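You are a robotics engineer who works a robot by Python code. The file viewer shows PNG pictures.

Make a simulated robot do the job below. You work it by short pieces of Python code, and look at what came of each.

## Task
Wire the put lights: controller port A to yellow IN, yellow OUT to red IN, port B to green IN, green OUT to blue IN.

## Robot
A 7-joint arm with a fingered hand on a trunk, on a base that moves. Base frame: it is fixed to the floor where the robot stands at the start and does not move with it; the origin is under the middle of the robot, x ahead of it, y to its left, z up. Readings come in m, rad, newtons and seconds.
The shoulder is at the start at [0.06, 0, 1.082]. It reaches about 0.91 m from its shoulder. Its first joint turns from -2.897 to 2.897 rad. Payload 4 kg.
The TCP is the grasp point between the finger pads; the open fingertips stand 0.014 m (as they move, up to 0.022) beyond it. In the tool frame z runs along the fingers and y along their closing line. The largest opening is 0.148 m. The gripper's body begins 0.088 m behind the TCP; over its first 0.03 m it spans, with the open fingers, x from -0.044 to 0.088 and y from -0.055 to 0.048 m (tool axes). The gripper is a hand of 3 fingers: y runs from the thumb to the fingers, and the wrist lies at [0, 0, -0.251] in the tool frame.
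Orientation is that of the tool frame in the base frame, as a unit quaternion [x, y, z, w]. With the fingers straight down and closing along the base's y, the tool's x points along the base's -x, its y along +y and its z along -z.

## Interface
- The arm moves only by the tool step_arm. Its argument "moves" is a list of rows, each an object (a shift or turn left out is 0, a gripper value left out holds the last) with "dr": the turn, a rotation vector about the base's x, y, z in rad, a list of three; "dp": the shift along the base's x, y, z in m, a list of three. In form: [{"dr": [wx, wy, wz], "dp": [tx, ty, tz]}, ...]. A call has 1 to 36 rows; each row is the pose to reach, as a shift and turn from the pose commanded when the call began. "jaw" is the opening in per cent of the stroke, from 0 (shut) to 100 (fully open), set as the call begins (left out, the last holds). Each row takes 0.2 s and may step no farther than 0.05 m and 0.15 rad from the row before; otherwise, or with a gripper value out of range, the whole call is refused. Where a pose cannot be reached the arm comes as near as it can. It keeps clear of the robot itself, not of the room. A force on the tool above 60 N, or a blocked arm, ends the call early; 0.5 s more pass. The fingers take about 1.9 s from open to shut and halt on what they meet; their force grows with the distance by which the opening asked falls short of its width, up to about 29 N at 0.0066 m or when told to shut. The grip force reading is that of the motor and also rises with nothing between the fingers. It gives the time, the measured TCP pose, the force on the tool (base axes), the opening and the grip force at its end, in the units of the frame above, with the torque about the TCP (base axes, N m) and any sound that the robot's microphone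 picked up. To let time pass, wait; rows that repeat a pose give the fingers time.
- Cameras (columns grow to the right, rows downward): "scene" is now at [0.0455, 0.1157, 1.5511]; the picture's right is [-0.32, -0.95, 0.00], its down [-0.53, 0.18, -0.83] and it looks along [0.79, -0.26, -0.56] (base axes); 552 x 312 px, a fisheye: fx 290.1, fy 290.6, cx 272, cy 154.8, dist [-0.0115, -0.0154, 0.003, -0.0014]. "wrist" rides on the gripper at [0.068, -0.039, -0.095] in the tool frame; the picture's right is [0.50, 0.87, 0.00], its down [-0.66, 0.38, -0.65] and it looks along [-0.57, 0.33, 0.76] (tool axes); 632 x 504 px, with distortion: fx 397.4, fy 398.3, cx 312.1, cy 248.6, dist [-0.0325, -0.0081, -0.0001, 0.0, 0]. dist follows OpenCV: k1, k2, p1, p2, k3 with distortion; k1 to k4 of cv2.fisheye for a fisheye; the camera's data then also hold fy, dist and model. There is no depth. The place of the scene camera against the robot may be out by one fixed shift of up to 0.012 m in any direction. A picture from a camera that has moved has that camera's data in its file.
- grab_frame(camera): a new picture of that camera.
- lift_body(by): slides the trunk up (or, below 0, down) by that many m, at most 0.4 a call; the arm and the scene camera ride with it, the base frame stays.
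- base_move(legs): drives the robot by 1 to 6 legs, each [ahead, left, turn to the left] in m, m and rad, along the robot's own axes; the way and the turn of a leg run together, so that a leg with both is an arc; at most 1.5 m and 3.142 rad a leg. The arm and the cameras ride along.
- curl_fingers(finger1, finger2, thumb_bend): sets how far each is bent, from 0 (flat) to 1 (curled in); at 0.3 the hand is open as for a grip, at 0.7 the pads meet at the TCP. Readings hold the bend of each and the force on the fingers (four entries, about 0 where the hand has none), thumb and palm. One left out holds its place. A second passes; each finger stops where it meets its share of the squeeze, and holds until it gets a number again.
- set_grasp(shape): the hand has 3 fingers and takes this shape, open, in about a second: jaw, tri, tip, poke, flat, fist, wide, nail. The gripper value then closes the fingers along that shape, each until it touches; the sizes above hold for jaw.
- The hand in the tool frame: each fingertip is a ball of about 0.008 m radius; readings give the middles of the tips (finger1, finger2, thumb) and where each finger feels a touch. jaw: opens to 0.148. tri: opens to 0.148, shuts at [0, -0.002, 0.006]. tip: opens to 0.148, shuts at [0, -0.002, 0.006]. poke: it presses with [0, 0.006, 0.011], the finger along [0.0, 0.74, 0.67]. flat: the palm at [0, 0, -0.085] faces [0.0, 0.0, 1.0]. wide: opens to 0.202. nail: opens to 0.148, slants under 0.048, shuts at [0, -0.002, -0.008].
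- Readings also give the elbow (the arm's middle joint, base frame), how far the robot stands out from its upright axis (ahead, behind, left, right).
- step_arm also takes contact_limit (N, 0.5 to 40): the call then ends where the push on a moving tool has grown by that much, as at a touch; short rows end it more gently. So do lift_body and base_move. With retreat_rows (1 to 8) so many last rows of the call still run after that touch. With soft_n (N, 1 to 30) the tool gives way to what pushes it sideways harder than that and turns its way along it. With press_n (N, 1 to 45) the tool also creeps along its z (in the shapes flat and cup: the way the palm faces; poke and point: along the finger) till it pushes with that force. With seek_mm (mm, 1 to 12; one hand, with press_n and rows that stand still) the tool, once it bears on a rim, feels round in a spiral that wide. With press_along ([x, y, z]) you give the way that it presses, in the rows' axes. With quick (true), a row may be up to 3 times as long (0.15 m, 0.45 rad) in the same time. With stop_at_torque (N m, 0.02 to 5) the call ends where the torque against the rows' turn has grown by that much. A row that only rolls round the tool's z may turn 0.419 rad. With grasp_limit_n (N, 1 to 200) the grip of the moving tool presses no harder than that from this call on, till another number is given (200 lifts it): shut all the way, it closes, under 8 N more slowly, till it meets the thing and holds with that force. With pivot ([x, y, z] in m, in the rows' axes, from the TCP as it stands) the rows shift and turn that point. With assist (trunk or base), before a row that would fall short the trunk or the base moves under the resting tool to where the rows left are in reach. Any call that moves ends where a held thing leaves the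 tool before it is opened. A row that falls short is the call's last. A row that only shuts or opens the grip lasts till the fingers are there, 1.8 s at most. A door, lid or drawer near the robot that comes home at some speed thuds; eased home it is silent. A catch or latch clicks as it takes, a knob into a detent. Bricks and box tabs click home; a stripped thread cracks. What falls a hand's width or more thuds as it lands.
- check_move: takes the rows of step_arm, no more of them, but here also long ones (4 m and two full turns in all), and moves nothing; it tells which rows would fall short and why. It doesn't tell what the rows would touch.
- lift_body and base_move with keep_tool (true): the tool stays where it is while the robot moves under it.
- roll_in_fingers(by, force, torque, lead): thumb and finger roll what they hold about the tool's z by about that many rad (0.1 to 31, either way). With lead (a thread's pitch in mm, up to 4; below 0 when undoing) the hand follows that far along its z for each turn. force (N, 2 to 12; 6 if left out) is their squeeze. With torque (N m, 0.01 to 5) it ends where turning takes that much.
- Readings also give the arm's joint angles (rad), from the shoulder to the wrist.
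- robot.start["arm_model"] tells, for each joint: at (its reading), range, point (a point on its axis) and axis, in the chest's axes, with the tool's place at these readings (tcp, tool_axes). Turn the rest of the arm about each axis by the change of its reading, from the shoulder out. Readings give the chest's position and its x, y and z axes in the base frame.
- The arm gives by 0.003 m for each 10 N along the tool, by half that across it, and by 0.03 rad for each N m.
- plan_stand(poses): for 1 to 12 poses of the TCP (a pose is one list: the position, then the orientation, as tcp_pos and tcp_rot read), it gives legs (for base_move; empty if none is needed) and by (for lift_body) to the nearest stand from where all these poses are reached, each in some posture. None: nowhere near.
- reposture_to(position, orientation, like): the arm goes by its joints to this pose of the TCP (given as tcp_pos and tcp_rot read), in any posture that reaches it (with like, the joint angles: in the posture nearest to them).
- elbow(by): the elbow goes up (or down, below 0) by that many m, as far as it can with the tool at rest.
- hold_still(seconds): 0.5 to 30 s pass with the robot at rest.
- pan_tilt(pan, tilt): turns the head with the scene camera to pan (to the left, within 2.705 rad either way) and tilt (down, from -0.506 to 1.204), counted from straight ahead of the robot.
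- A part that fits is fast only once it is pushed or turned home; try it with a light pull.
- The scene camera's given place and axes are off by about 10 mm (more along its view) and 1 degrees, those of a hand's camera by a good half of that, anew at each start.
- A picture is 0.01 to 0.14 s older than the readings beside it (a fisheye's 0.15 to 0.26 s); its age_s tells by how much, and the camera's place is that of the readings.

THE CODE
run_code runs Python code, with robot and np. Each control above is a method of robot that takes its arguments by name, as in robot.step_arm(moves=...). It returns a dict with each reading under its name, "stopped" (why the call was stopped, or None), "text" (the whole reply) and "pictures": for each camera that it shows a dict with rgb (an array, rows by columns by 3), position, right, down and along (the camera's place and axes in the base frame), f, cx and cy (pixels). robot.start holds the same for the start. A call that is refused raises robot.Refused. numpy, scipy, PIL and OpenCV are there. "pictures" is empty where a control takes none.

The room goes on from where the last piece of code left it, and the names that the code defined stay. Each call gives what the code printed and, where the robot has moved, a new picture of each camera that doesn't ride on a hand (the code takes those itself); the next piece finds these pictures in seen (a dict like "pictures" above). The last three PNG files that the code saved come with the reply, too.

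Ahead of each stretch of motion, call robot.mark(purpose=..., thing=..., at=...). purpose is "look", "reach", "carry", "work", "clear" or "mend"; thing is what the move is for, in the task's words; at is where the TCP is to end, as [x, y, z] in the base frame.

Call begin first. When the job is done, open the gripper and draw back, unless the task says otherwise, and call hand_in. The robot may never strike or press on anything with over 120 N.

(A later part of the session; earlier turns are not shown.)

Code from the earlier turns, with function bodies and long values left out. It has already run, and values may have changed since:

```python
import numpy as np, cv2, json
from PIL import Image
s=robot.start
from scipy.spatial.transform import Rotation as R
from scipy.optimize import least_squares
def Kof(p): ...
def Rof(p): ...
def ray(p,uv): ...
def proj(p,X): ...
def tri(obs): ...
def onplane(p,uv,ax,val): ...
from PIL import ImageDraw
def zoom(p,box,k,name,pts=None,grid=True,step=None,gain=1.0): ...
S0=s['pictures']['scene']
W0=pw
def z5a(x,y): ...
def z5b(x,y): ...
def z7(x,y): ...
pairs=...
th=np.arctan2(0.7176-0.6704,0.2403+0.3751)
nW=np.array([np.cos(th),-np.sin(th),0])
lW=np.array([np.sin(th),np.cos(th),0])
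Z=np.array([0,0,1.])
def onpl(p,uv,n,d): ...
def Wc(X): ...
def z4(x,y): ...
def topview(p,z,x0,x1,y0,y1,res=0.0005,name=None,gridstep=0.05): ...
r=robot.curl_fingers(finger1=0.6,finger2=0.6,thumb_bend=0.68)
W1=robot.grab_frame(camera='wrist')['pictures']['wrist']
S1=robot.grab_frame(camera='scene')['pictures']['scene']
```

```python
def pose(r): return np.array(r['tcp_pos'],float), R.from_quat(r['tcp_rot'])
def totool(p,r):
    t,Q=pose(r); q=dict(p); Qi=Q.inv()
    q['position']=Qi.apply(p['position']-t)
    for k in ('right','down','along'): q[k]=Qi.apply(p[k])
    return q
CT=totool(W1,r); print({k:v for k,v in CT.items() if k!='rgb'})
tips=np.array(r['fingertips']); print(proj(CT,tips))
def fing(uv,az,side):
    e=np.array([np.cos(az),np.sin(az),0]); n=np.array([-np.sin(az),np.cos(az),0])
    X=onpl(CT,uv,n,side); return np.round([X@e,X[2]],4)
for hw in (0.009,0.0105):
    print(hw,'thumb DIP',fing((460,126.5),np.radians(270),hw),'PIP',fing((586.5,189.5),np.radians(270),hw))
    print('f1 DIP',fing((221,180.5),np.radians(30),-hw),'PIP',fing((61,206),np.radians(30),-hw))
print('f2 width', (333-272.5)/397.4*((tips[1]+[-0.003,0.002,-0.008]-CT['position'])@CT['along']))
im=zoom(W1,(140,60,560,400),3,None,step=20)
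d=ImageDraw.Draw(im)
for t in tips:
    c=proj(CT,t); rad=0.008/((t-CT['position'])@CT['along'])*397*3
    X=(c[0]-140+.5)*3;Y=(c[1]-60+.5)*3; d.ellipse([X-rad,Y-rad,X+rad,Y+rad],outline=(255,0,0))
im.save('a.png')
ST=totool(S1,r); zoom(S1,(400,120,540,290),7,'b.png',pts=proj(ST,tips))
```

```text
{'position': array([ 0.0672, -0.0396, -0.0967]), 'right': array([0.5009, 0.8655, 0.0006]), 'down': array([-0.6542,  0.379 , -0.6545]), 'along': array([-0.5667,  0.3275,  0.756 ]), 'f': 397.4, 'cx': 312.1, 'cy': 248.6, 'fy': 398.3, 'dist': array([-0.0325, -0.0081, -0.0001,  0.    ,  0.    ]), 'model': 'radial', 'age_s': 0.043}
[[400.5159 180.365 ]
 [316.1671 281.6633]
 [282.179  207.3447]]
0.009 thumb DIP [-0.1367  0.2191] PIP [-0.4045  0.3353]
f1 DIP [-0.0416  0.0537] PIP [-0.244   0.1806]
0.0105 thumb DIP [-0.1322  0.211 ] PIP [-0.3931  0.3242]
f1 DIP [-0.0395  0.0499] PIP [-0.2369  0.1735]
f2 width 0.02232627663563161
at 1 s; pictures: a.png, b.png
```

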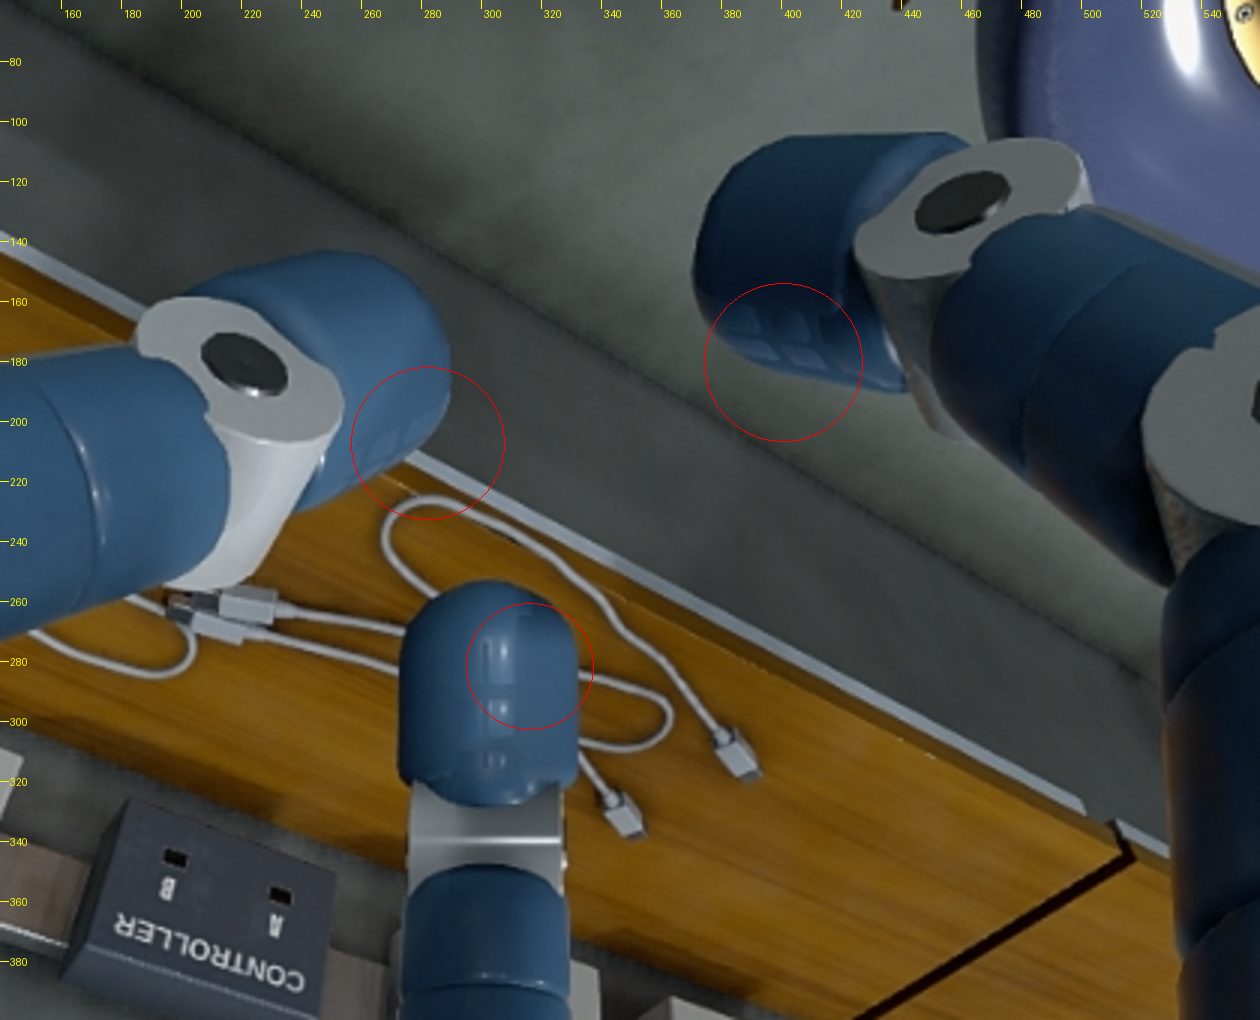

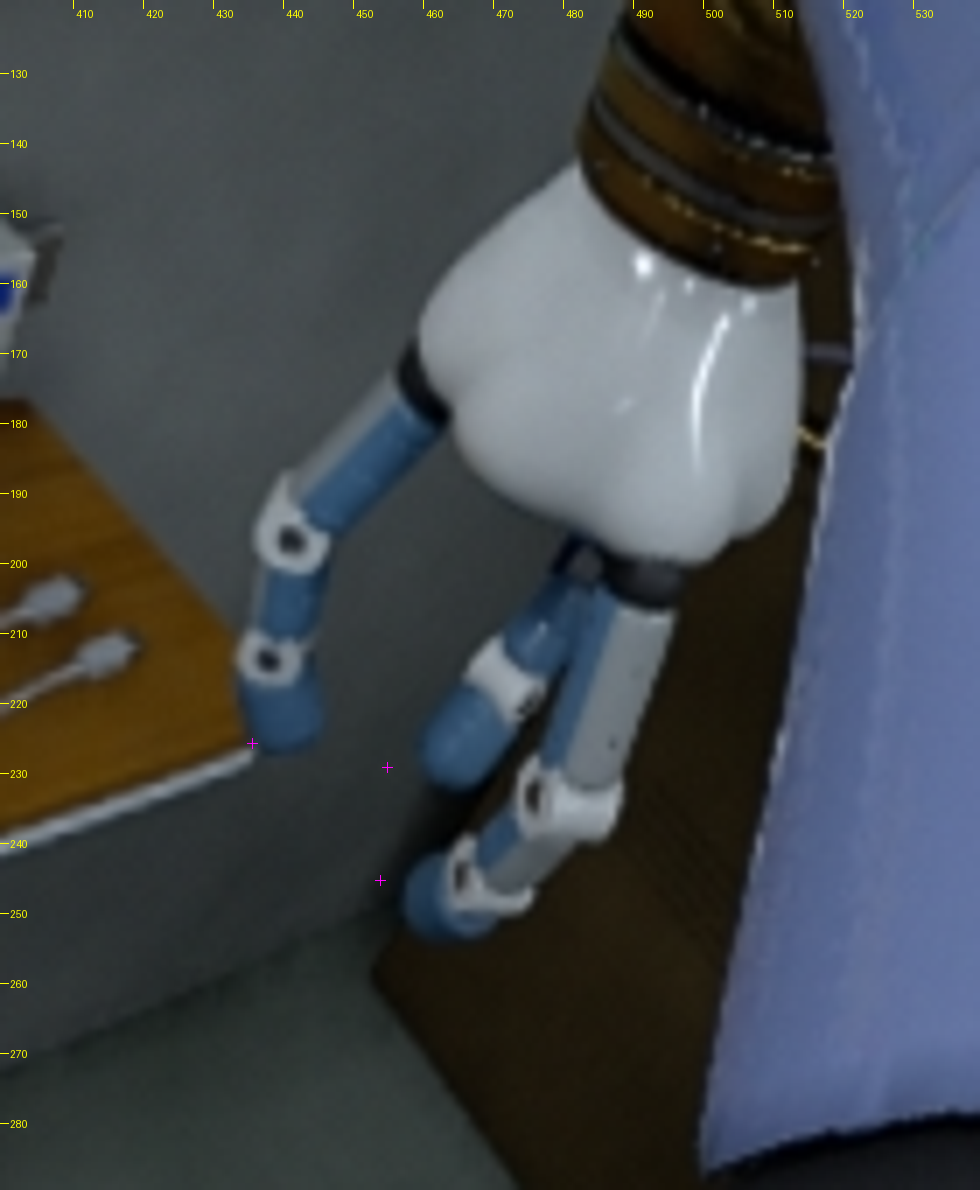

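```python
g=robot.grab_frame(camera='wrist'); print(g['text'],g['taken'])
r=robot.hold_still(seconds=0.5); print(r['bend'],r['fingertips'],r['clock'])
W2=robot.grab_frame(camera='wrist')['pictures']['wrist']
print(np.abs(W2['rgb'].astype(int)-W1['rgb']).mean())
CT=totool(W2,r); tips=np.array(r['fingertips'])
for hw in (0.009,0.0105):
    print(hw,'f1 DIP',fing((460,126.5),np.radians(30),-hw),'PIP',fing((586.5,189.5),np.radians(30),-hw))
    print('th DIP',fing((221,180.5),np.radians(270),hw),'PIP',fing((61,206),np.radians(270),hw))
zoom(W2,(140,60,560,400),3,'a.png',pts=proj(CT,tips),gain=1.4)
```

```text
taken 
[0.6, 0.6, 0.68] [[0.0228, 0.0131, 0.0057], [-0.0236, 0.0132, 0.0065], [0.0003, -0.0118, 0.006]] 1.8
3.0501808318264017
0.009 f1 DIP [0.0505 0.0056] PIP [ 0.0627 -0.0351]
th DIP [ 0.0331 -0.0081] PIP [ 0.0587 -0.0378]
0.0105 f1 DIP [0.0502 0.003 ] PIP [ 0.0621 -0.0367]
th DIP [ 0.0333 -0.0103] PIP [ 0.0582 -0.0393]
at 2 s; pictures: scene, a.png
```

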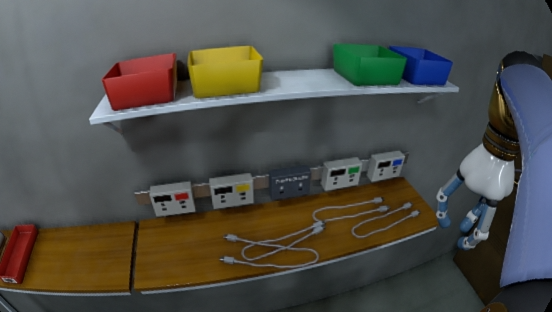

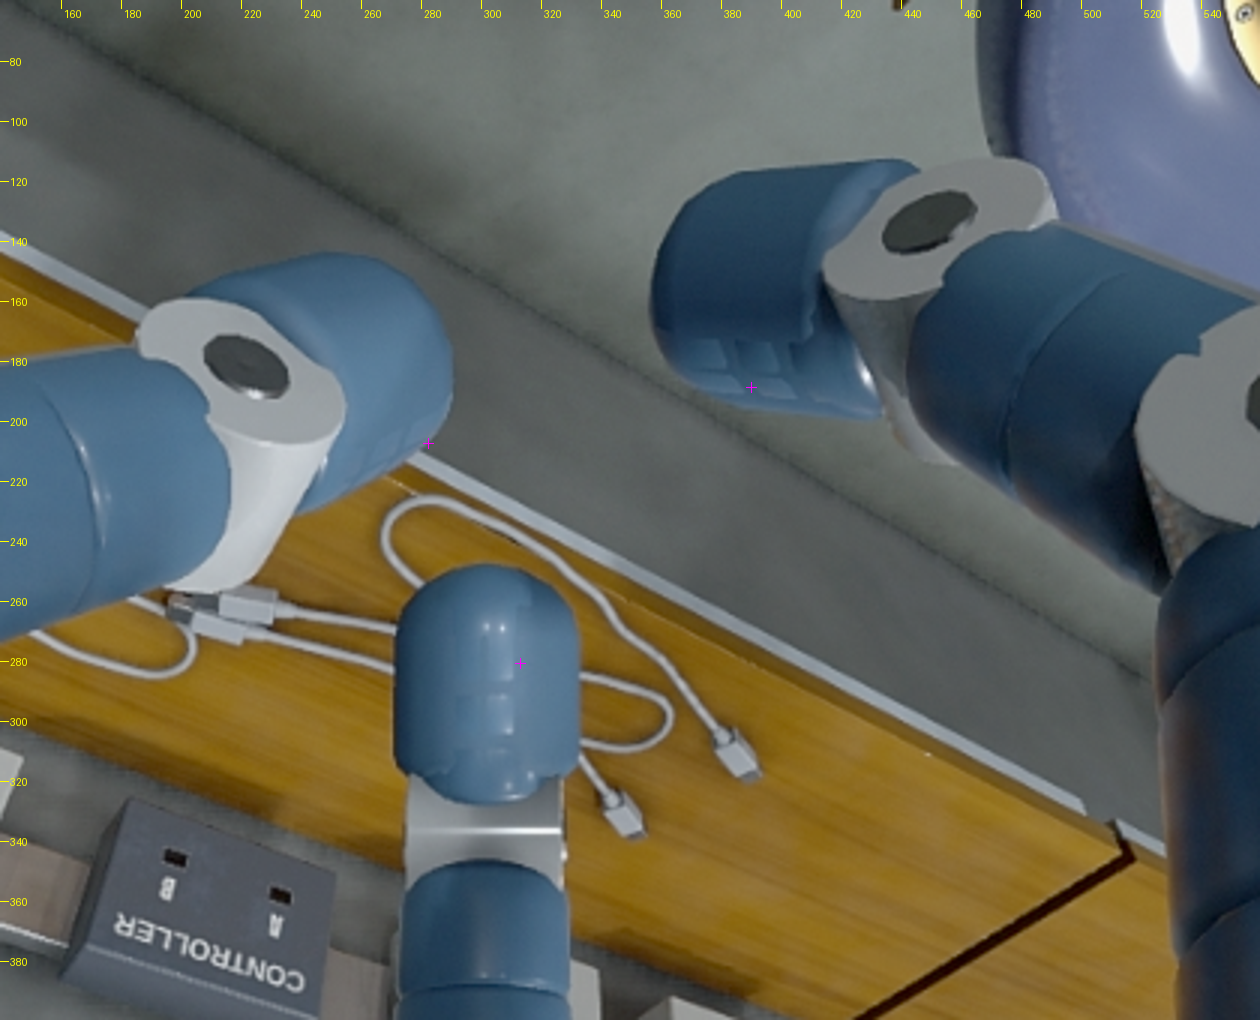

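```python
from scipy.spatial.transform import Slerp
rad=np.radians
AM=s['arm_model']
def fk(q,chest=np.zeros(3),all=False):
    Rm=np.eye(3);t=np.zeros(3);pts=[];axs=[]
    for i in range(7):
        p0=np.array(AM['point'][i]);a=np.array(AM['axis'][i]);a=a/np.linalg.norm(a)
        pts.append(Rm@p0+t+chest);axs.append(Rm@a)
        Ri=R.from_rotvec(a*(q[i]-AM['at'][i])).as_matrix()
        t=Rm@(p0-Ri@p0)+t; Rm=Rm@Ri
    P=Rm@np.array(AM['tcp'])+t+chest; Q=R.from_matrix(Rm@np.array(AM['tool_axes']).T)
    return (P,Q,np.array(pts),np.array(axs)) if all else (P,Q)
def ori(phi,psi,alpha,roll=0):
    f=np.array([np.cos(psi),np.sin(psi),0]); z=f*np.sin(alpha)-Z*np.cos(alpha); e=f*np.cos(alpha)+Z*np.sin(alpha); g=np.cross(z,e)
    x=e*np.cos(phi)-g*np.sin(phi); y=e*np.sin(phi)+g*np.cos(phi)
    return R.from_rotvec(f*roll)*R.from_matrix(np.array([x,y,z]).T)
def ephi(phi): return np.array([np.cos(phi),np.sin(phi),0])
def pinch(phi,rr=0.0196): return -0.5*rr*ephi(phi)+np.array([0,0,0.006])
def path(p0,Q0,wps,ds=0.035,da=0.11,ease=True,nmin=2):
    # smooth path through waypoints [(p,Q),...] ; returns absolute poses
    from scipy.interpolate import PchipInterpolator
    P=[p0]+[np.array(w[0],float) for w in wps]; Qs=[Q0]+[w[1] for w in wps]
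    c=[0]
    for i in range(1,len(P)): c.append(c[-1]+max(np.linalg.norm(P[i]-P[i-1])/ds,(Qs[i]*Qs[i-1].inv()).magnitude()/da,1e-3))
    c=np.array(c); n=max(nmin,int(np.ceil(c[-1]*(1.25 if ease else 1))))
    u=np.arange(1,n+1)/n
    if ease: u=0.55*u+0.45*(3*u**2-2*u**3)
    u=np.clip(u*c[-1],0,c[-1])
    pp=PchipInterpolator(c,np.array(P))(u); qq=Slerp(c,R.concatenate(Qs))(u)
    return [(pp[i],qq[i]) for i in range(n)]
def rows(p0,Q0,poses): return [{'dp':[float(v) for v in p-p0],'dr':[float(v) for v in (Q*Q0.inv()).as_rotvec()]} for p,Q in poses]
last=r
PH1=rad(30);PHT=rad(270);AL=rad(48)
p0,Q0=pose(last)
Qg=ori(PH1,rad(55),AL); pg=np.array([0.612,0.047,0.872])-Qg.apply(pinch(PH1))
Qi=ori(PH1,-th,AL); pi_=np.array([0.669,-0.129,0.948])-Qi.apply(pinch(PH1))
Qy=Qi; py=np.array([0.683,0.057,0.948])-Qi.apply(pinch(PH1))
ps=path(p0,Q0,[(pg+[-0.05,-0.03,0.11],Qg)])
print(len(ps)); c=robot.check_move(moves=rows(p0,Q0,ps+[(pg,Qg),(pg+[0,0,0.08],Qg),(pi_-0.04*nW,Qi),(pi_,Qi),(py-0.04*nW,Qy)])); print(c)
```

```text
21
{'stopped': None, 'text': 'every row is in reach\nfingertips at the last pose, as now bent (base frame): [[0.668, 0.058, 0.976], [0.639, 0.037, 0.946], [0.647, 0.07, 0.952]]', 'every row is in reach': '', 'fingertips at the last pose, as now bent (base frame)': [[0.668, 0.058, 0.976], [0.639, 0.037, 0.946], [0.647, 0.07, 0.952]], 'pictures': {}}
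at 2 s; pictures: scene
```

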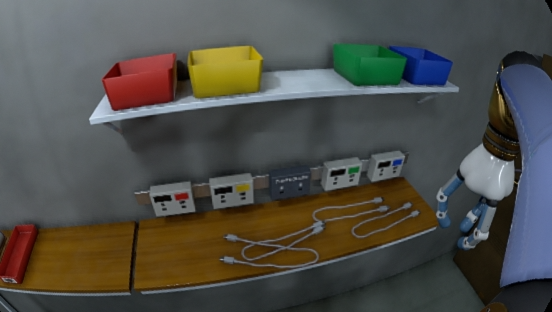

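```python
import pickle
LOG=[]
def snap(tag,r=None):
    r=r or last
    w=robot.grab_frame(camera='wrist')['pictures']['wrist']; sc=robot.grab_frame(camera='scene')['pictures']['scene']
    e={'tag':tag,'w':w,'s':sc,'r':{k:v for k,v in r.items() if k!='pictures'}}; LOG.append(e)
    pickle.dump(LOG,open('log.pkl','wb')); return e
def brief(r):
    for k in ('stopped','clock','tcp_pos','tcp_rot','wrist_force','mean force','wrist_torque','finger_gap','finger_force','bend','finger forces','fingertips','joint angles','elbow','chest position'):
        if k in r: print(k,r[k])
    known=set(s.keys())|{'mean force'}
    for k in r:
        if k not in known: print('*',k,r[k])
def go(wps,ds=0.035,da=0.11,ease=True,nmin=2,quiet=False,**kw):
    global last
    p0,Q0=pose(last); ps=path(p0,Q0,wps,ds,da,ease,nmin)
    last=robot.step_arm(moves=rows(p0,Q0,ps),**kw)
    p,Q=pose(last)
    if not quiet: brief(last)
    print('rows',len(ps),'err mm',np.round((p-ps[-1][0])*1e3,1),'deg',np.round(np.degrees((Q*ps[-1][1].inv()).as_rotvec()),2),last['stopped'])
    return last
LOG.append({'tag':'start','w':W0,'s':S0,'r':{k:v for k,v in s.items() if k!='pictures'}})
LOG.append({'tag':'pre','w':W2,'s':robot.grab_frame(camera='scene')['pictures']['scene'],'r':{k:v for k,v in r.items() if k!='pictures'}})
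robot.mark(purpose='reach',thing='cable plug for controller port A',at=[float(v) for v in pg])
Qm=ori(PH1,rad(80),rad(36))
go([(np.array([0.47,-0.09,1.06]),Qm)],jaw=25)
e=snap('in1'); zoom(e['w'],(0,0,632,504),2,'a.png',step=50)
```

```text
stopped None
clock 5.5
tcp_pos [0.4713, -0.089, 1.0616]
tcp_rot [0.545, 0.779, 0.28, -0.133]
wrist_force [0.4, 0.3, 0.6]
wrist_torque [-0.01, 0.01, -0.05]
finger_gap 0.037
finger_force 0.1
bend [0.6, 0.6, 0.6]
finger forces [0.1, 0.0, 0.0, 0.0, 0.0, 0.0]
fingertips [[0.0228, 0.0131, 0.0057], [-0.0236, 0.0132, 0.0065], [-0.0002, -0.027, 0.0066]]
joint angles [0.262, 0.372, -0.358, 1.712, 0.691, 1.44, -1.192]
elbow [0.2067, -0.0548, 1.3841]
chest position [0.0004, -0.0006, 1.0806]
* joints allow a turn about the tool's z of [4.538, -1.92]
rows 16 err mm [1.3 1.  1.6] deg [0.15 0.2  0.12] None
at 5 s; pictures: scene, a.png
```

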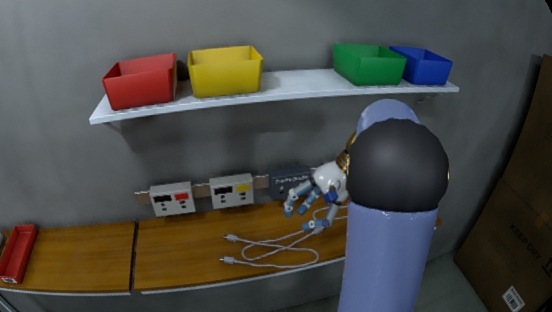

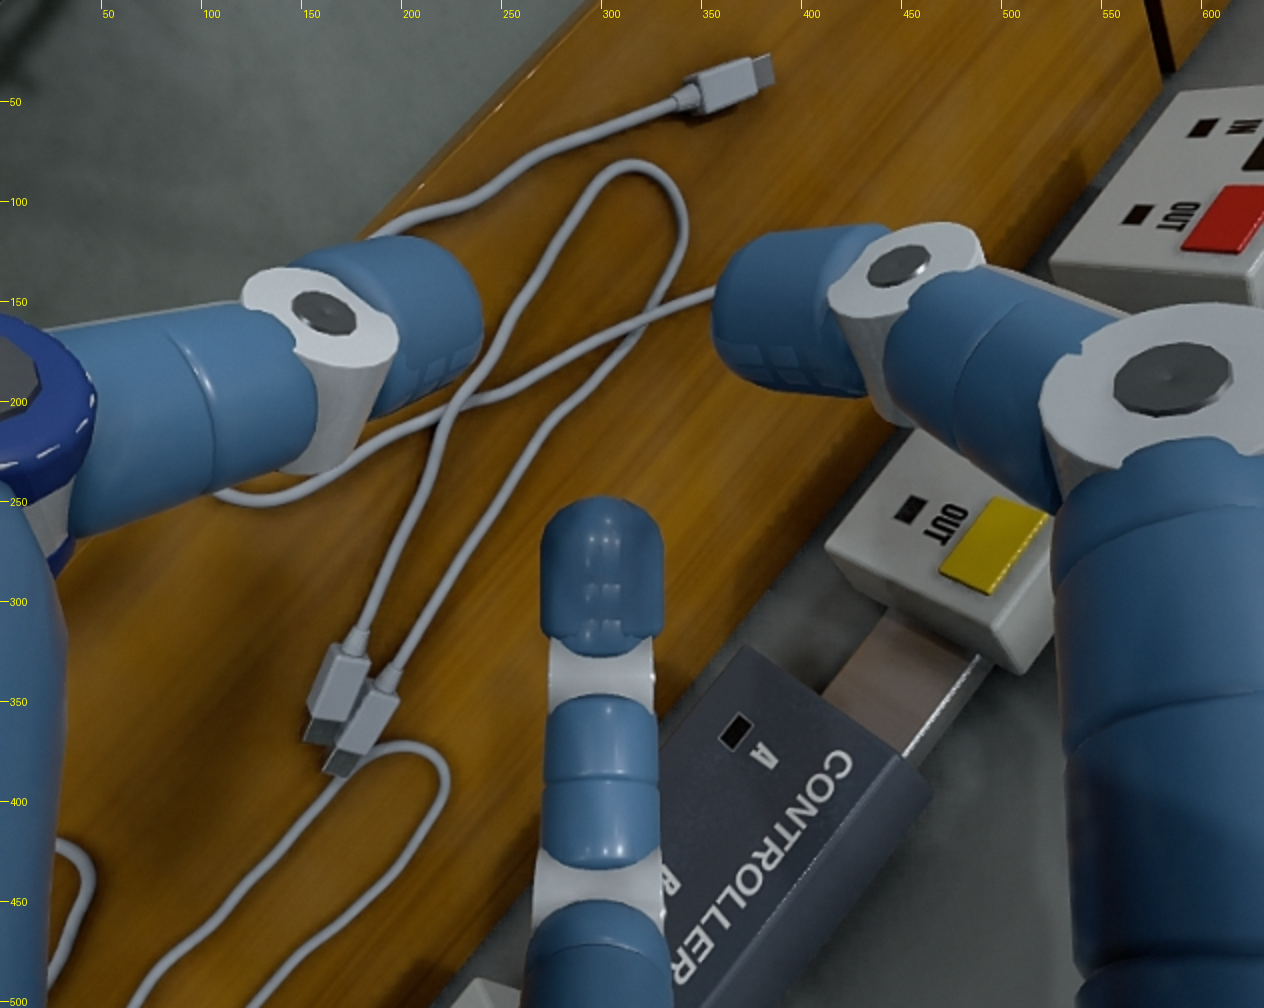

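```python
w=LOG[-1]['w']
zoom(w,(130,300,250,410),10,'a.png',gain=1.3); zoom(w,(320,10,400,70),14,'b.png',gain=1.3); zoom(w,(330,220,530,400),7,'c.png',gain=1.3)
```

```text
at 5 s; pictures: a.png, b.png, c.png
```

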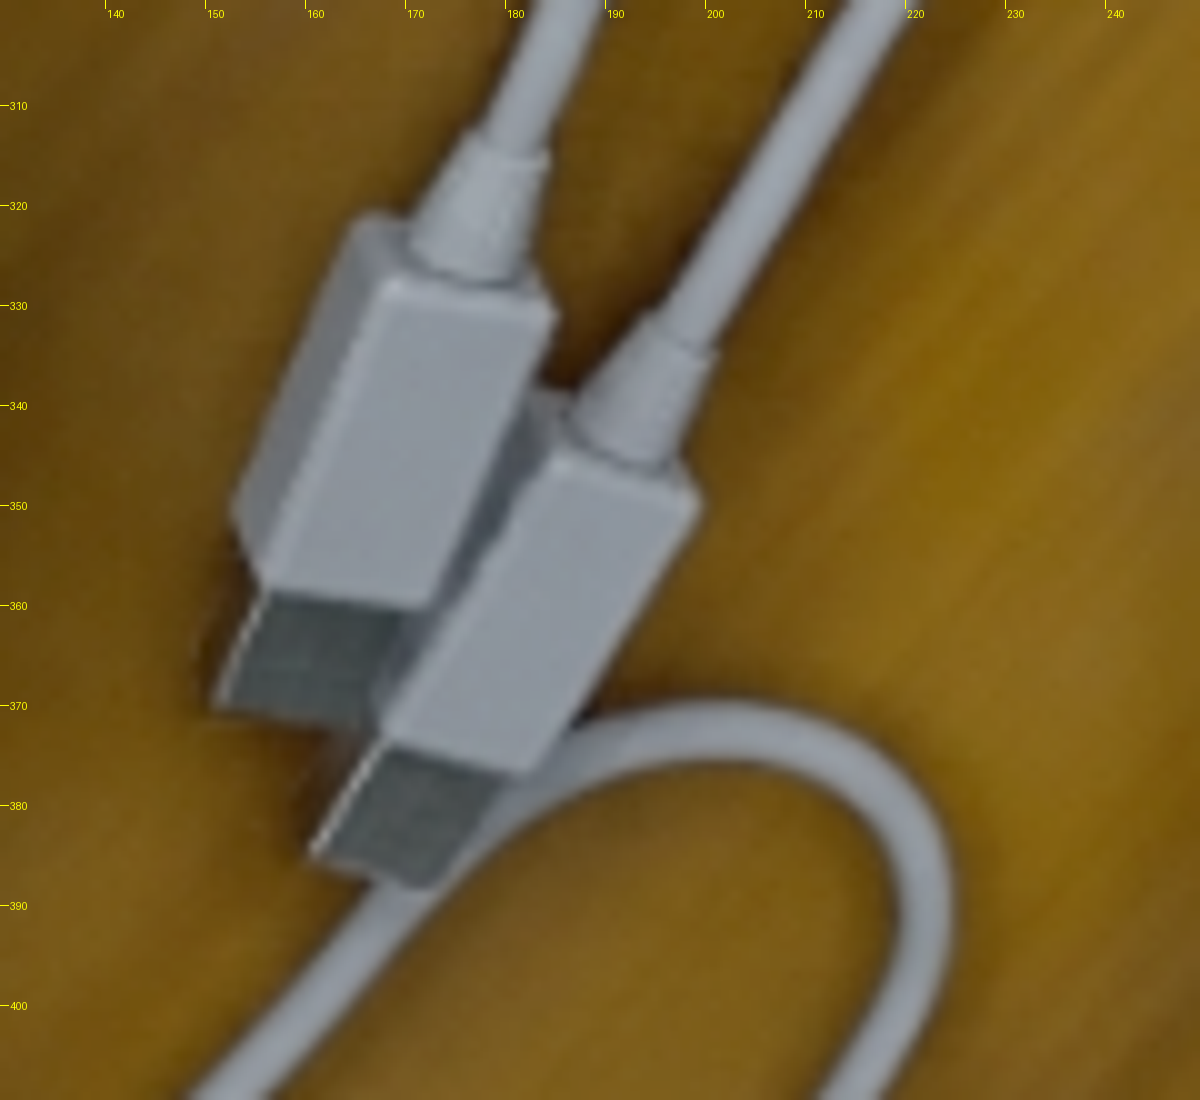

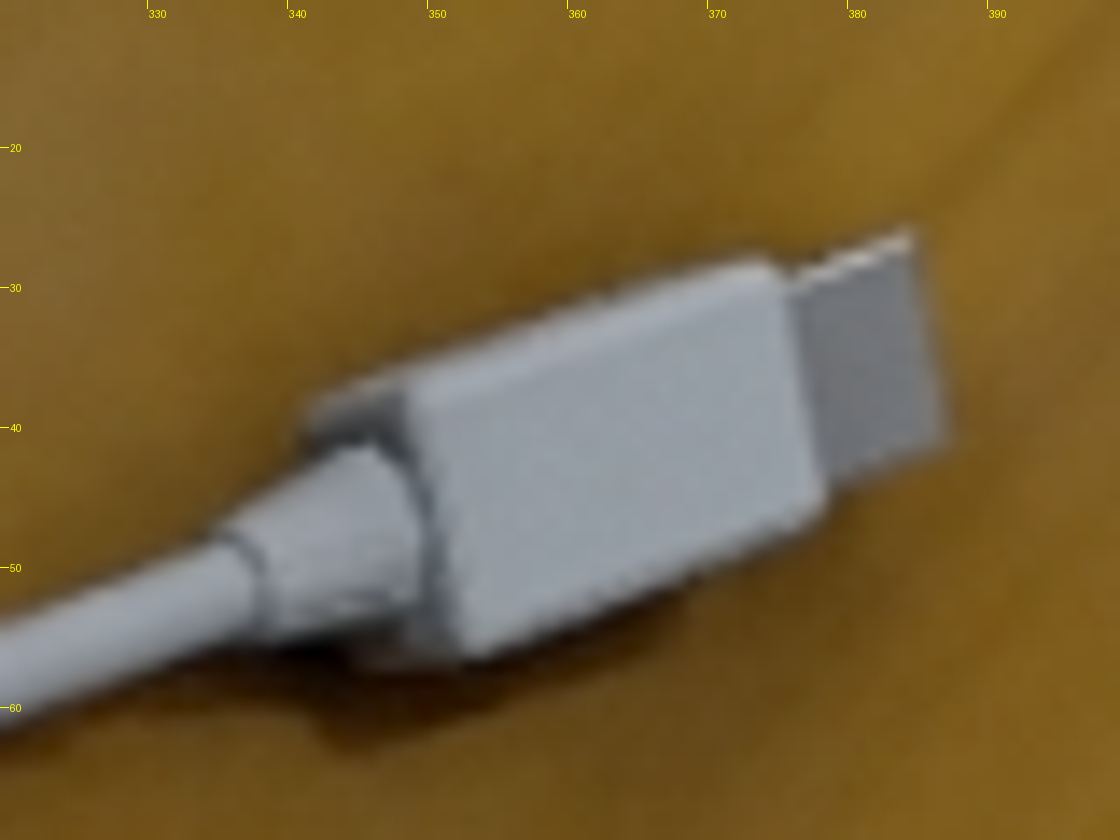

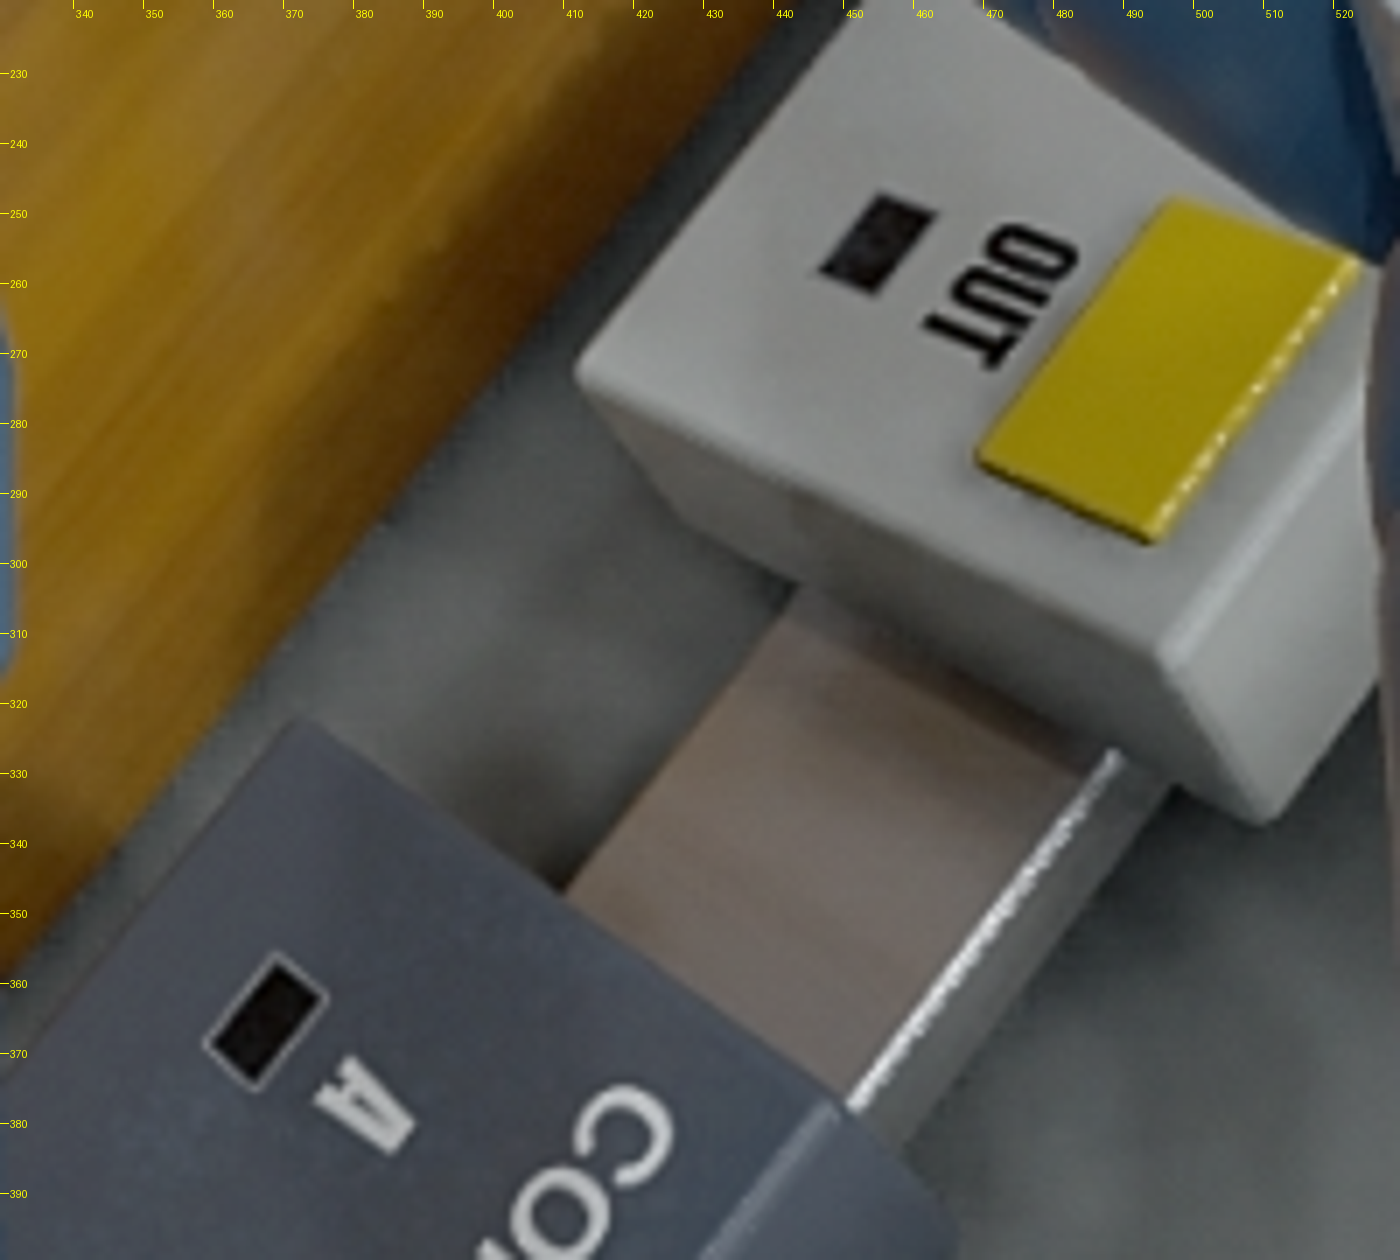

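```python
camT=np.array([0.068,-0.039,-0.095])
def hover(Q,plugc,phi,d):
    v=Q.apply(camT-np.array([0,0,0.0])); v/=np.linalg.norm(v)
    return plugc+v*d
Qg=ori(PH1,rad(55),AL)
ph=hover(Qg,np.array([0.617,0.055,0.868]),PH1,0.09); print(ph)
go([(ph,Qg)])
e=snap('in2'); zoom(e['w'],(0,0,632,504),2,'a.png',step=50)
```

```text
[0.5579 0.0569 0.9358]
stopped None
clock 7.5
tcp_pos [0.5564, 0.0561, 0.9348]
tcp_rot [0.673, 0.617, 0.397, -0.089]
wrist_force [-1.1, 0.1, -0.2]
wrist_torque [-0.02, -0.03, -0.01]
finger_gap 0.037
finger_force 0.1
bend [0.6, 0.6, 0.6]
finger forces [0.0, 0.0, 0.0, 0.0, 0.1, 0.1]
fingertips [[0.0228, 0.0131, 0.0057], [-0.0236, 0.0132, 0.0065], [-0.0002, -0.027, 0.0066]]
joint angles [0.134, 0.522, -0.126, 2.061, 1.422, 0.836, -1.321]
elbow [0.2559, -0.0285, 1.3546]
chest position [0.0004, -0.0007, 1.0807]
* joints allow a turn about the tool's z of [4.363, -1.745]
rows 8 err mm [-1.5 -0.8 -1. ] deg [0.08 0.05 0.07] None
at 7 s; pictures: scene, a.png
```

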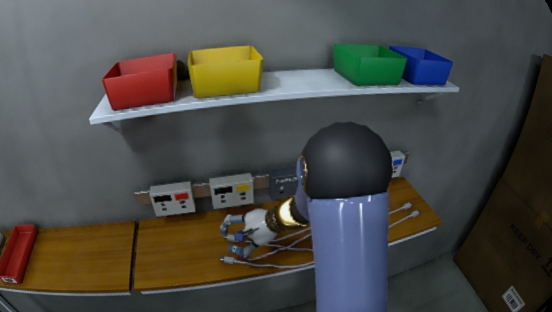

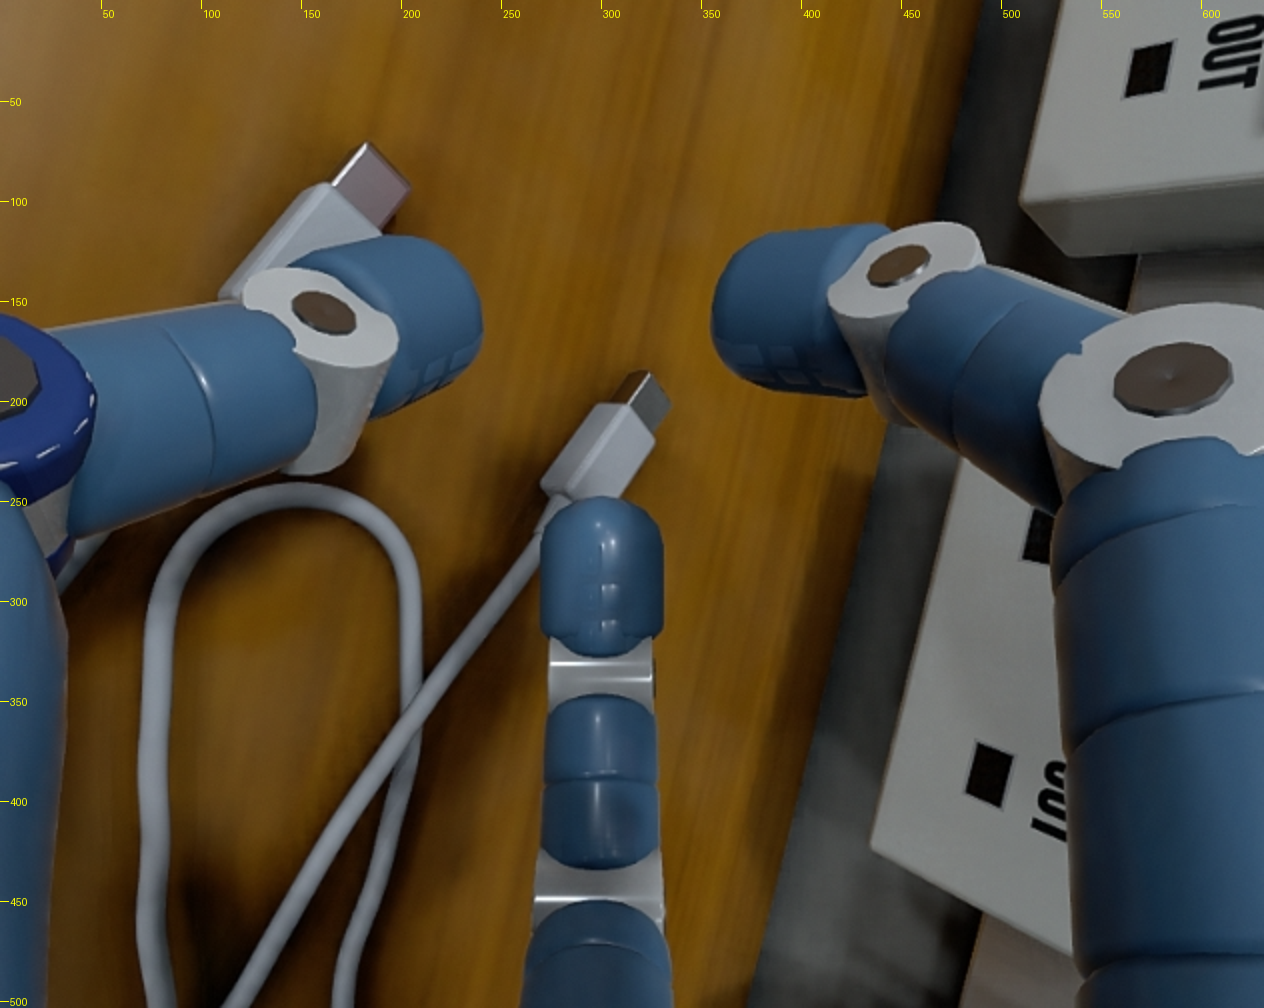

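```python
w=LOG[-1]['w']
zoom(w,(255,175,345,275),12,'a.png',gain=1.4); zoom(w,(100,60,215,160),10,'b.png',gain=1.4)
def darkblob(p,uv,rad_=16):
    g=p['rgb'].astype(float).mean(2); u,v=int(round(uv[0])),int(round(uv[1]))
    x0=max(u-rad_,0);y0=max(v-rad_,0)
    sub=g[y0:v+rad_+1,x0:u+rad_+1]; k=8
    up=cv2.resize(sub,None,fx=k,fy=k,interpolation=cv2.INTER_CUBIC)
    lo=np.median(g[v-1:v+2,u-1:u+2]); hi=np.median(sub[sub>lo+15]); m=(up<(lo+hi)/2).astype(np.uint8)
    n,lab=cv2.connectedComponents(m); L=lab[int((v-y0+.5)*k),int((u-x0+.5)*k)]
    ys,xs=np.nonzero(lab==L); c=np.array([(xs.mean()+.5)/k-.5+x0,(ys.mean()+.5)/k-.5+y0])
    cn=max(cv2.findContours((lab==L).astype(np.uint8),cv2.RETR_EXTERNAL,cv2.CHAIN_APPROX_NONE)[0],key=len)[:,0]
    return c,(cn+.5)/k-.5+[x0,y0]
SO={} # (view,name)->centroid
for vi,nm,uv,rr in [(1,'gIN',(120.5,317.5),9),(1,'gOUT',(78,302),9),(1,'B',(198,345.3),9),(1,'A',(233,358),9),(1,'rOUT',(378,409),6),(1,'rIN',(402,417),6),
   (2,'A',(367.5,365.5),14),(2,'yOUT',(454.5,254),14),(2,'rOUT',(568.5,107),12),(2,'rIN',(601,63.5),12),
   (3,'rOUT',(574,34),22),(3,'yOUT',(494.5,387),22)]:
    if vi==1: vi=0
    SO[(vi,nm)]=darkblob(LOG[vi]['w'],uv,rr); print(vi,nm,SO[(vi,nm)][0])
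for nm in ('A','yOUT','rOUT','rIN'):
    print(nm,tri([(LOG[v]['w'],SO[(v,n)][0]) for v,n in SO if n==nm]))
for e in LOG:
    c=totool(e['w'],e['r']); P,Q=fk(e['r']['joint angles'],np.array(e['r']['chest position'])); print(c['position'],c['along'],P-e['r']['tcp_pos'],np.degrees((Q*pose(e['r'])[1].inv()).as_rotvec()))
```

```text
0 gIN [120.5128 317.5434]
0 gOUT [ 77.9431 301.9066]
0 B [197.9605 345.6233]
0 A [233.0205 358.1441]
0 rOUT [378.0737 409.045 ]
0 rIN [402.0807 417.359 ]
2 A [367.4931 365.5419]
2 yOUT [454.8653 254.3792]
2 rOUT [568.4379 106.905 ]
2 rIN [601.0638  63.6534]
3 rOUT [573.9892  34.4672]
3 yOUT [494.1757 386.9192]
A (array([ 0.6945, -0.1268,  0.9369]), [array([ 0.7, -1.2]), array([1.7, 2. ])])
yOUT (array([ 0.6879, -0.0011,  0.9459]), [array([1.2, 0.1]), array([-2. ,  0.3])])
rOUT (array([0.7085, 0.1886, 0.9411]), [array([3.9, 0.2]), array([1.3, 3.7]), array([-5.3,  9.3])])
rIN (array([0.6404, 0.1734, 0.9898]), [array([-0. , -0.2]), array([ 0.5, -0. ])])
[ 0.0672 -0.0396 -0.0966] [-0.5667  0.3275  0.7561] [ 0.0008 -0.0008 -0.0004] [0.0128 0.0006 0.0897]
[ 0.0671 -0.0396 -0.0966] [-0.5667  0.3275  0.7561] [ 0.0008 -0.0008 -0.0004] [0.0128 0.0006 0.0897]
[ 0.0659 -0.0383 -0.0965] [-0.5658  0.3268  0.757 ] [ 0.0004 -0.0015 -0.0021] [-0.1819 -0.0549  0.2075]
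[ 0.0699 -0.0395 -0.0937] [-0.5686  0.3262  0.7551] [ 0.0004  0.0003 -0.0021] [-0.1068  0.1114  0.0222]
at 7 s; pictures: a.png, b.png
```

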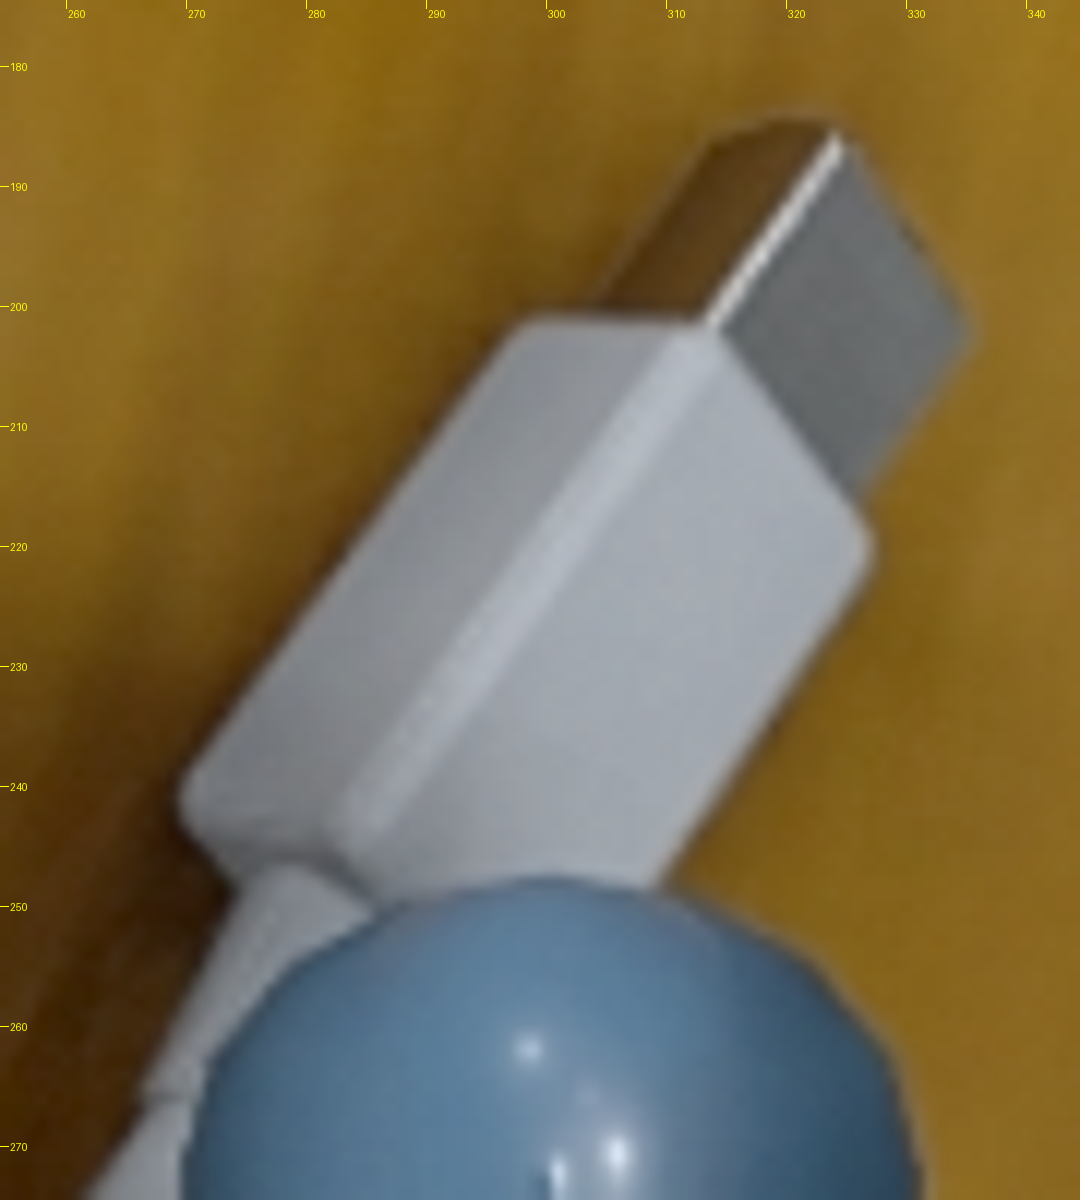

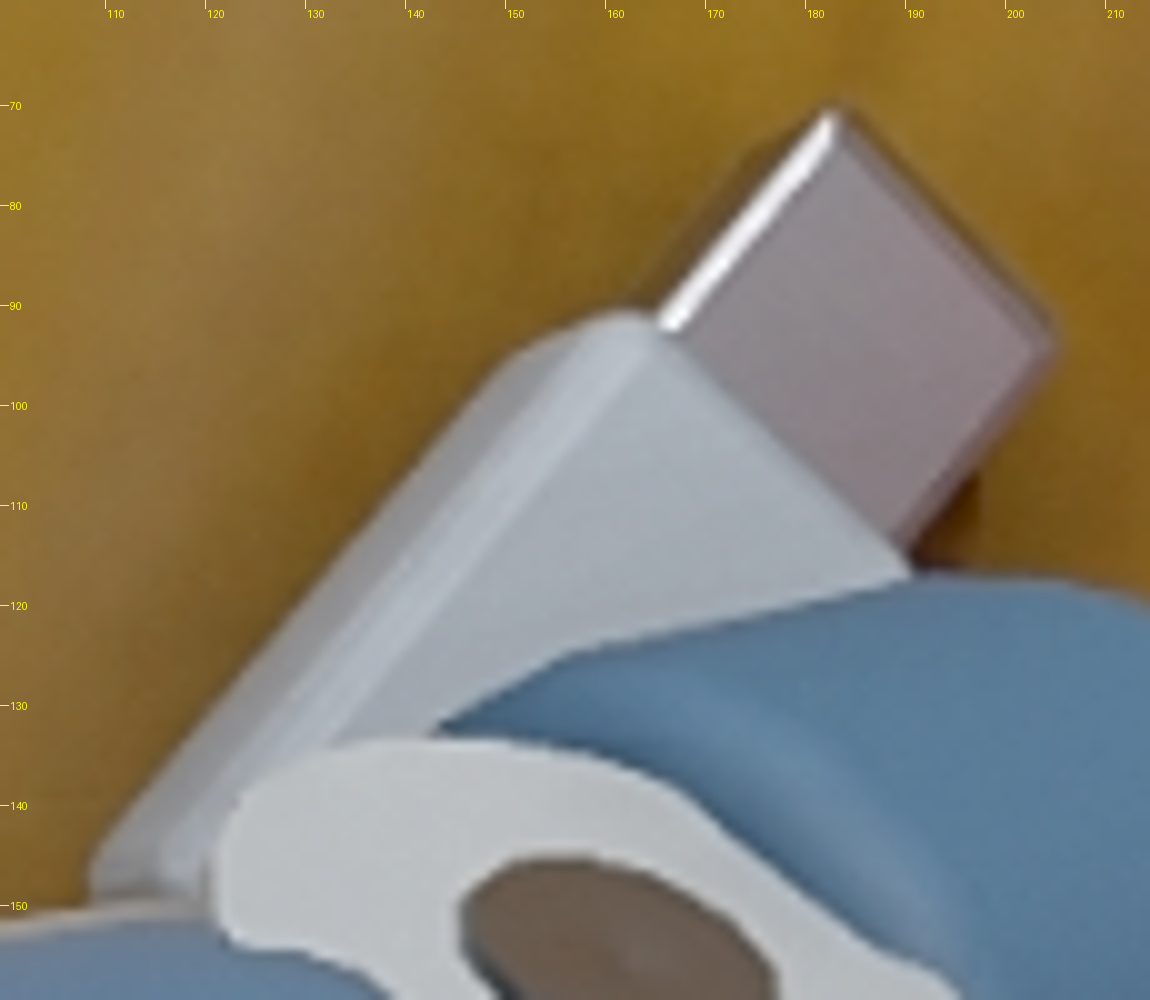

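```python
for e in LOG:
    P,Q=fk(e['r']['joint angles'],np.array(e['r']['chest position'])); print(Q.inv().apply(e['w']['position']-P),Q.inv().apply(e['w']['along']),Q.inv().apply(e['w']['right']))
def corr(p,cal):
    q=dict(p); M=Rof(p); q['position']=p['position']+M@cal[:3]; M=M@R.from_rotvec(cal[3:6]).as_matrix()
    q['right'],q['down'],q['along']=M.T; return q
def zz(x,y,k,x0,y0): return np.array([x/k+x0-.5,y/k+y0-.5])
# plug frame: x forward, origin at the body's middle
def plugR(yaw,pitch=0,roll=0): return R.from_euler('ZYX',[yaw,pitch,roll])
PT={ # nose top front corners L,R
 (2,'1n'):[zz(913,228,14,320,10),zz(952,440,14,320,10)],
 (3,'1n'):[zz(838,98,10,100,60),zz(1065,335,10,100,60)],
 (3,'1f'):[zz(840,125,12,255,175),zz(980,330,12,255,175)],
 (2,'2n'):[None,zz(212,710,10,130,300)],
 (2,'2f'):[zz(425,893,10,130,300),zz(308,856,10,130,300)],
 (0,'1f'):[zz(878,643,5,180,210),zz(845,652,5,180,210)][::1],
 (0,'1n'):[zz(1070,542,5,180,210),zz(1040,555,5,180,210)],
 (0,'2n'):[None,zz(124,234,5,180,210)],
}
names=['rIN','rOUT','yOUT','A','B','gIN','gOUT']; l0=[0.294,0.232,0.047,-0.077,-0.139,-0.262,-0.323]
pl=['1n','1f','2n','2f']; pl0=[[0.549,0.098,1.0],[0.63,0.073,0.96],[0.573,-0.236,-1.3],[0.59,-0.245,-1.5]]
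x0=np.r_[np.zeros(6),th,0.698,0.945,l0,np.ravel(pl0),0.869,0.012]
def res(x,det=False):
    cal=x[:6];t,d,zs=x[6:9];ls=x[9:16];pp=x[16:28].reshape(4,3);zt,wn=x[28:30]
    n=np.array([np.cos(t),-np.sin(t),0]);l=np.array([np.sin(t),np.cos(t),0]); out=[]
    C={v:corr(LOG[v]['w'],cal) for v in (0,2,3)}
    for (v,nm),(c,_) in SO.items():
        e=proj(C[v],n*d+l*ls[names.index(nm)]+Z*zs)-c; out+=list(e/0.25)
        if det: print(v,nm,e)
    for (v,nm),cs in PT.items():
        a=pp[pl.index(nm)]
        for sg,c in zip((1,-1),cs):
            if c is None: continue
            e=proj(C[v],[a[0]-sg*np.sin(a[2])*wn/2,a[1]+sg*np.cos(a[2])*wn/2,zt])-c; out+=list(e/0.7)
            if det: print(v,nm,sg,e)
    out+=list(cal[:3]/0.006)+list(cal[3:]/0.01)+list((pp[:,2]-np.array(pl0)[:,2])/0.1)
    return np.array(out)
f=least_squares(res,x0,loss='soft_l1',x_scale=0.01); res(f.x,True); print(f.x); print(np.sqrt(np.diag(np.linalg.inv(f.jac.T@f.jac))))
```

```text
[ 0.0681 -0.0386 -0.097 ] [-0.5672  0.3264  0.7562] [0.4995 0.8663 0.0007]
[ 0.068  -0.0386 -0.097 ] [-0.5672  0.3264  0.7562] [0.4995 0.8663 0.0008]
[ 0.0682 -0.0376 -0.0975] [-0.5655  0.3264  0.7575] [0.5006 0.8656 0.0007]
[ 0.0709 -0.0392 -0.0955] [-0.5671  0.3277  0.7556] [ 0.4989  0.8667 -0.0014]
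0 gIN [-0.0245  0.0691]
0 gOUT [-0.0236  0.0657]
0 B [-0.0139  0.039 ]
0 A [-0.4491 -0.091 ]
0 rOUT [-0.0911  0.1314]
0 rIN [-0.0421  0.1246]
2 A [-0.0184 -0.2093]
2 yOUT [ 0.1946 -0.3165]
2 rOUT [0.0993 0.0668]
2 rIN [0.1014 0.0714]
3 rOUT [-0.9737 -0.0569]
3 yOUT [0.0212 0.1813]
2 1n 1 [ 0.0573 -0.5251]
2 1n -1 [-0.0706 -0.4667]
3 1n 1 [0.1789 0.0968]
3 1n -1 [0.2582 0.4453]
3 1f 1 [0.5264 0.3702]
3 1f -1 [-0.2821 -0.1649]
2 2n -1 [ 0.2217 -0.0737]
2 2f 1 [0.3906 0.189 ]
2 2f -1 [-0.3703 -0.1799]
0 1f 1 [ 0.2094 -0.1525]
0 1f -1 [ 0.8062 -0.2152]
0 1n 1 [ 0.7973 -0.4272]
0 1n -1 [ 0.6494 -0.5916]
0 2n -1 [-0.179  -0.8311]
[-0.001   0.0018  0.0325  0.004   0.0075  0.0091  0.0761  0.6988  0.9262  0.2969  0.2352  0.0518 -0.0693 -0.1287 -0.2485 -0.308   0.557   0.1067  1.0972
  0.6377  0.0792  0.9629  0.5818 -0.225  -1.3     0.5965 -0.2343 -1.5125  0.8509  0.0118]
[0.0025 0.002  0.0031 0.0018 0.0052 0.0042 0.0059 0.0016 0.0023 0.0052 0.0048 0.0044 0.0044 0.004  0.0041 0.0042 0.0027 0.0015 0.0358 0.0026 0.0015 0.0498
 0.0015 0.0013 0.1    0.0014 0.0012 0.0599 0.0027 0.0003]
at 7 s; pictures: none, as the robot has not moved
```

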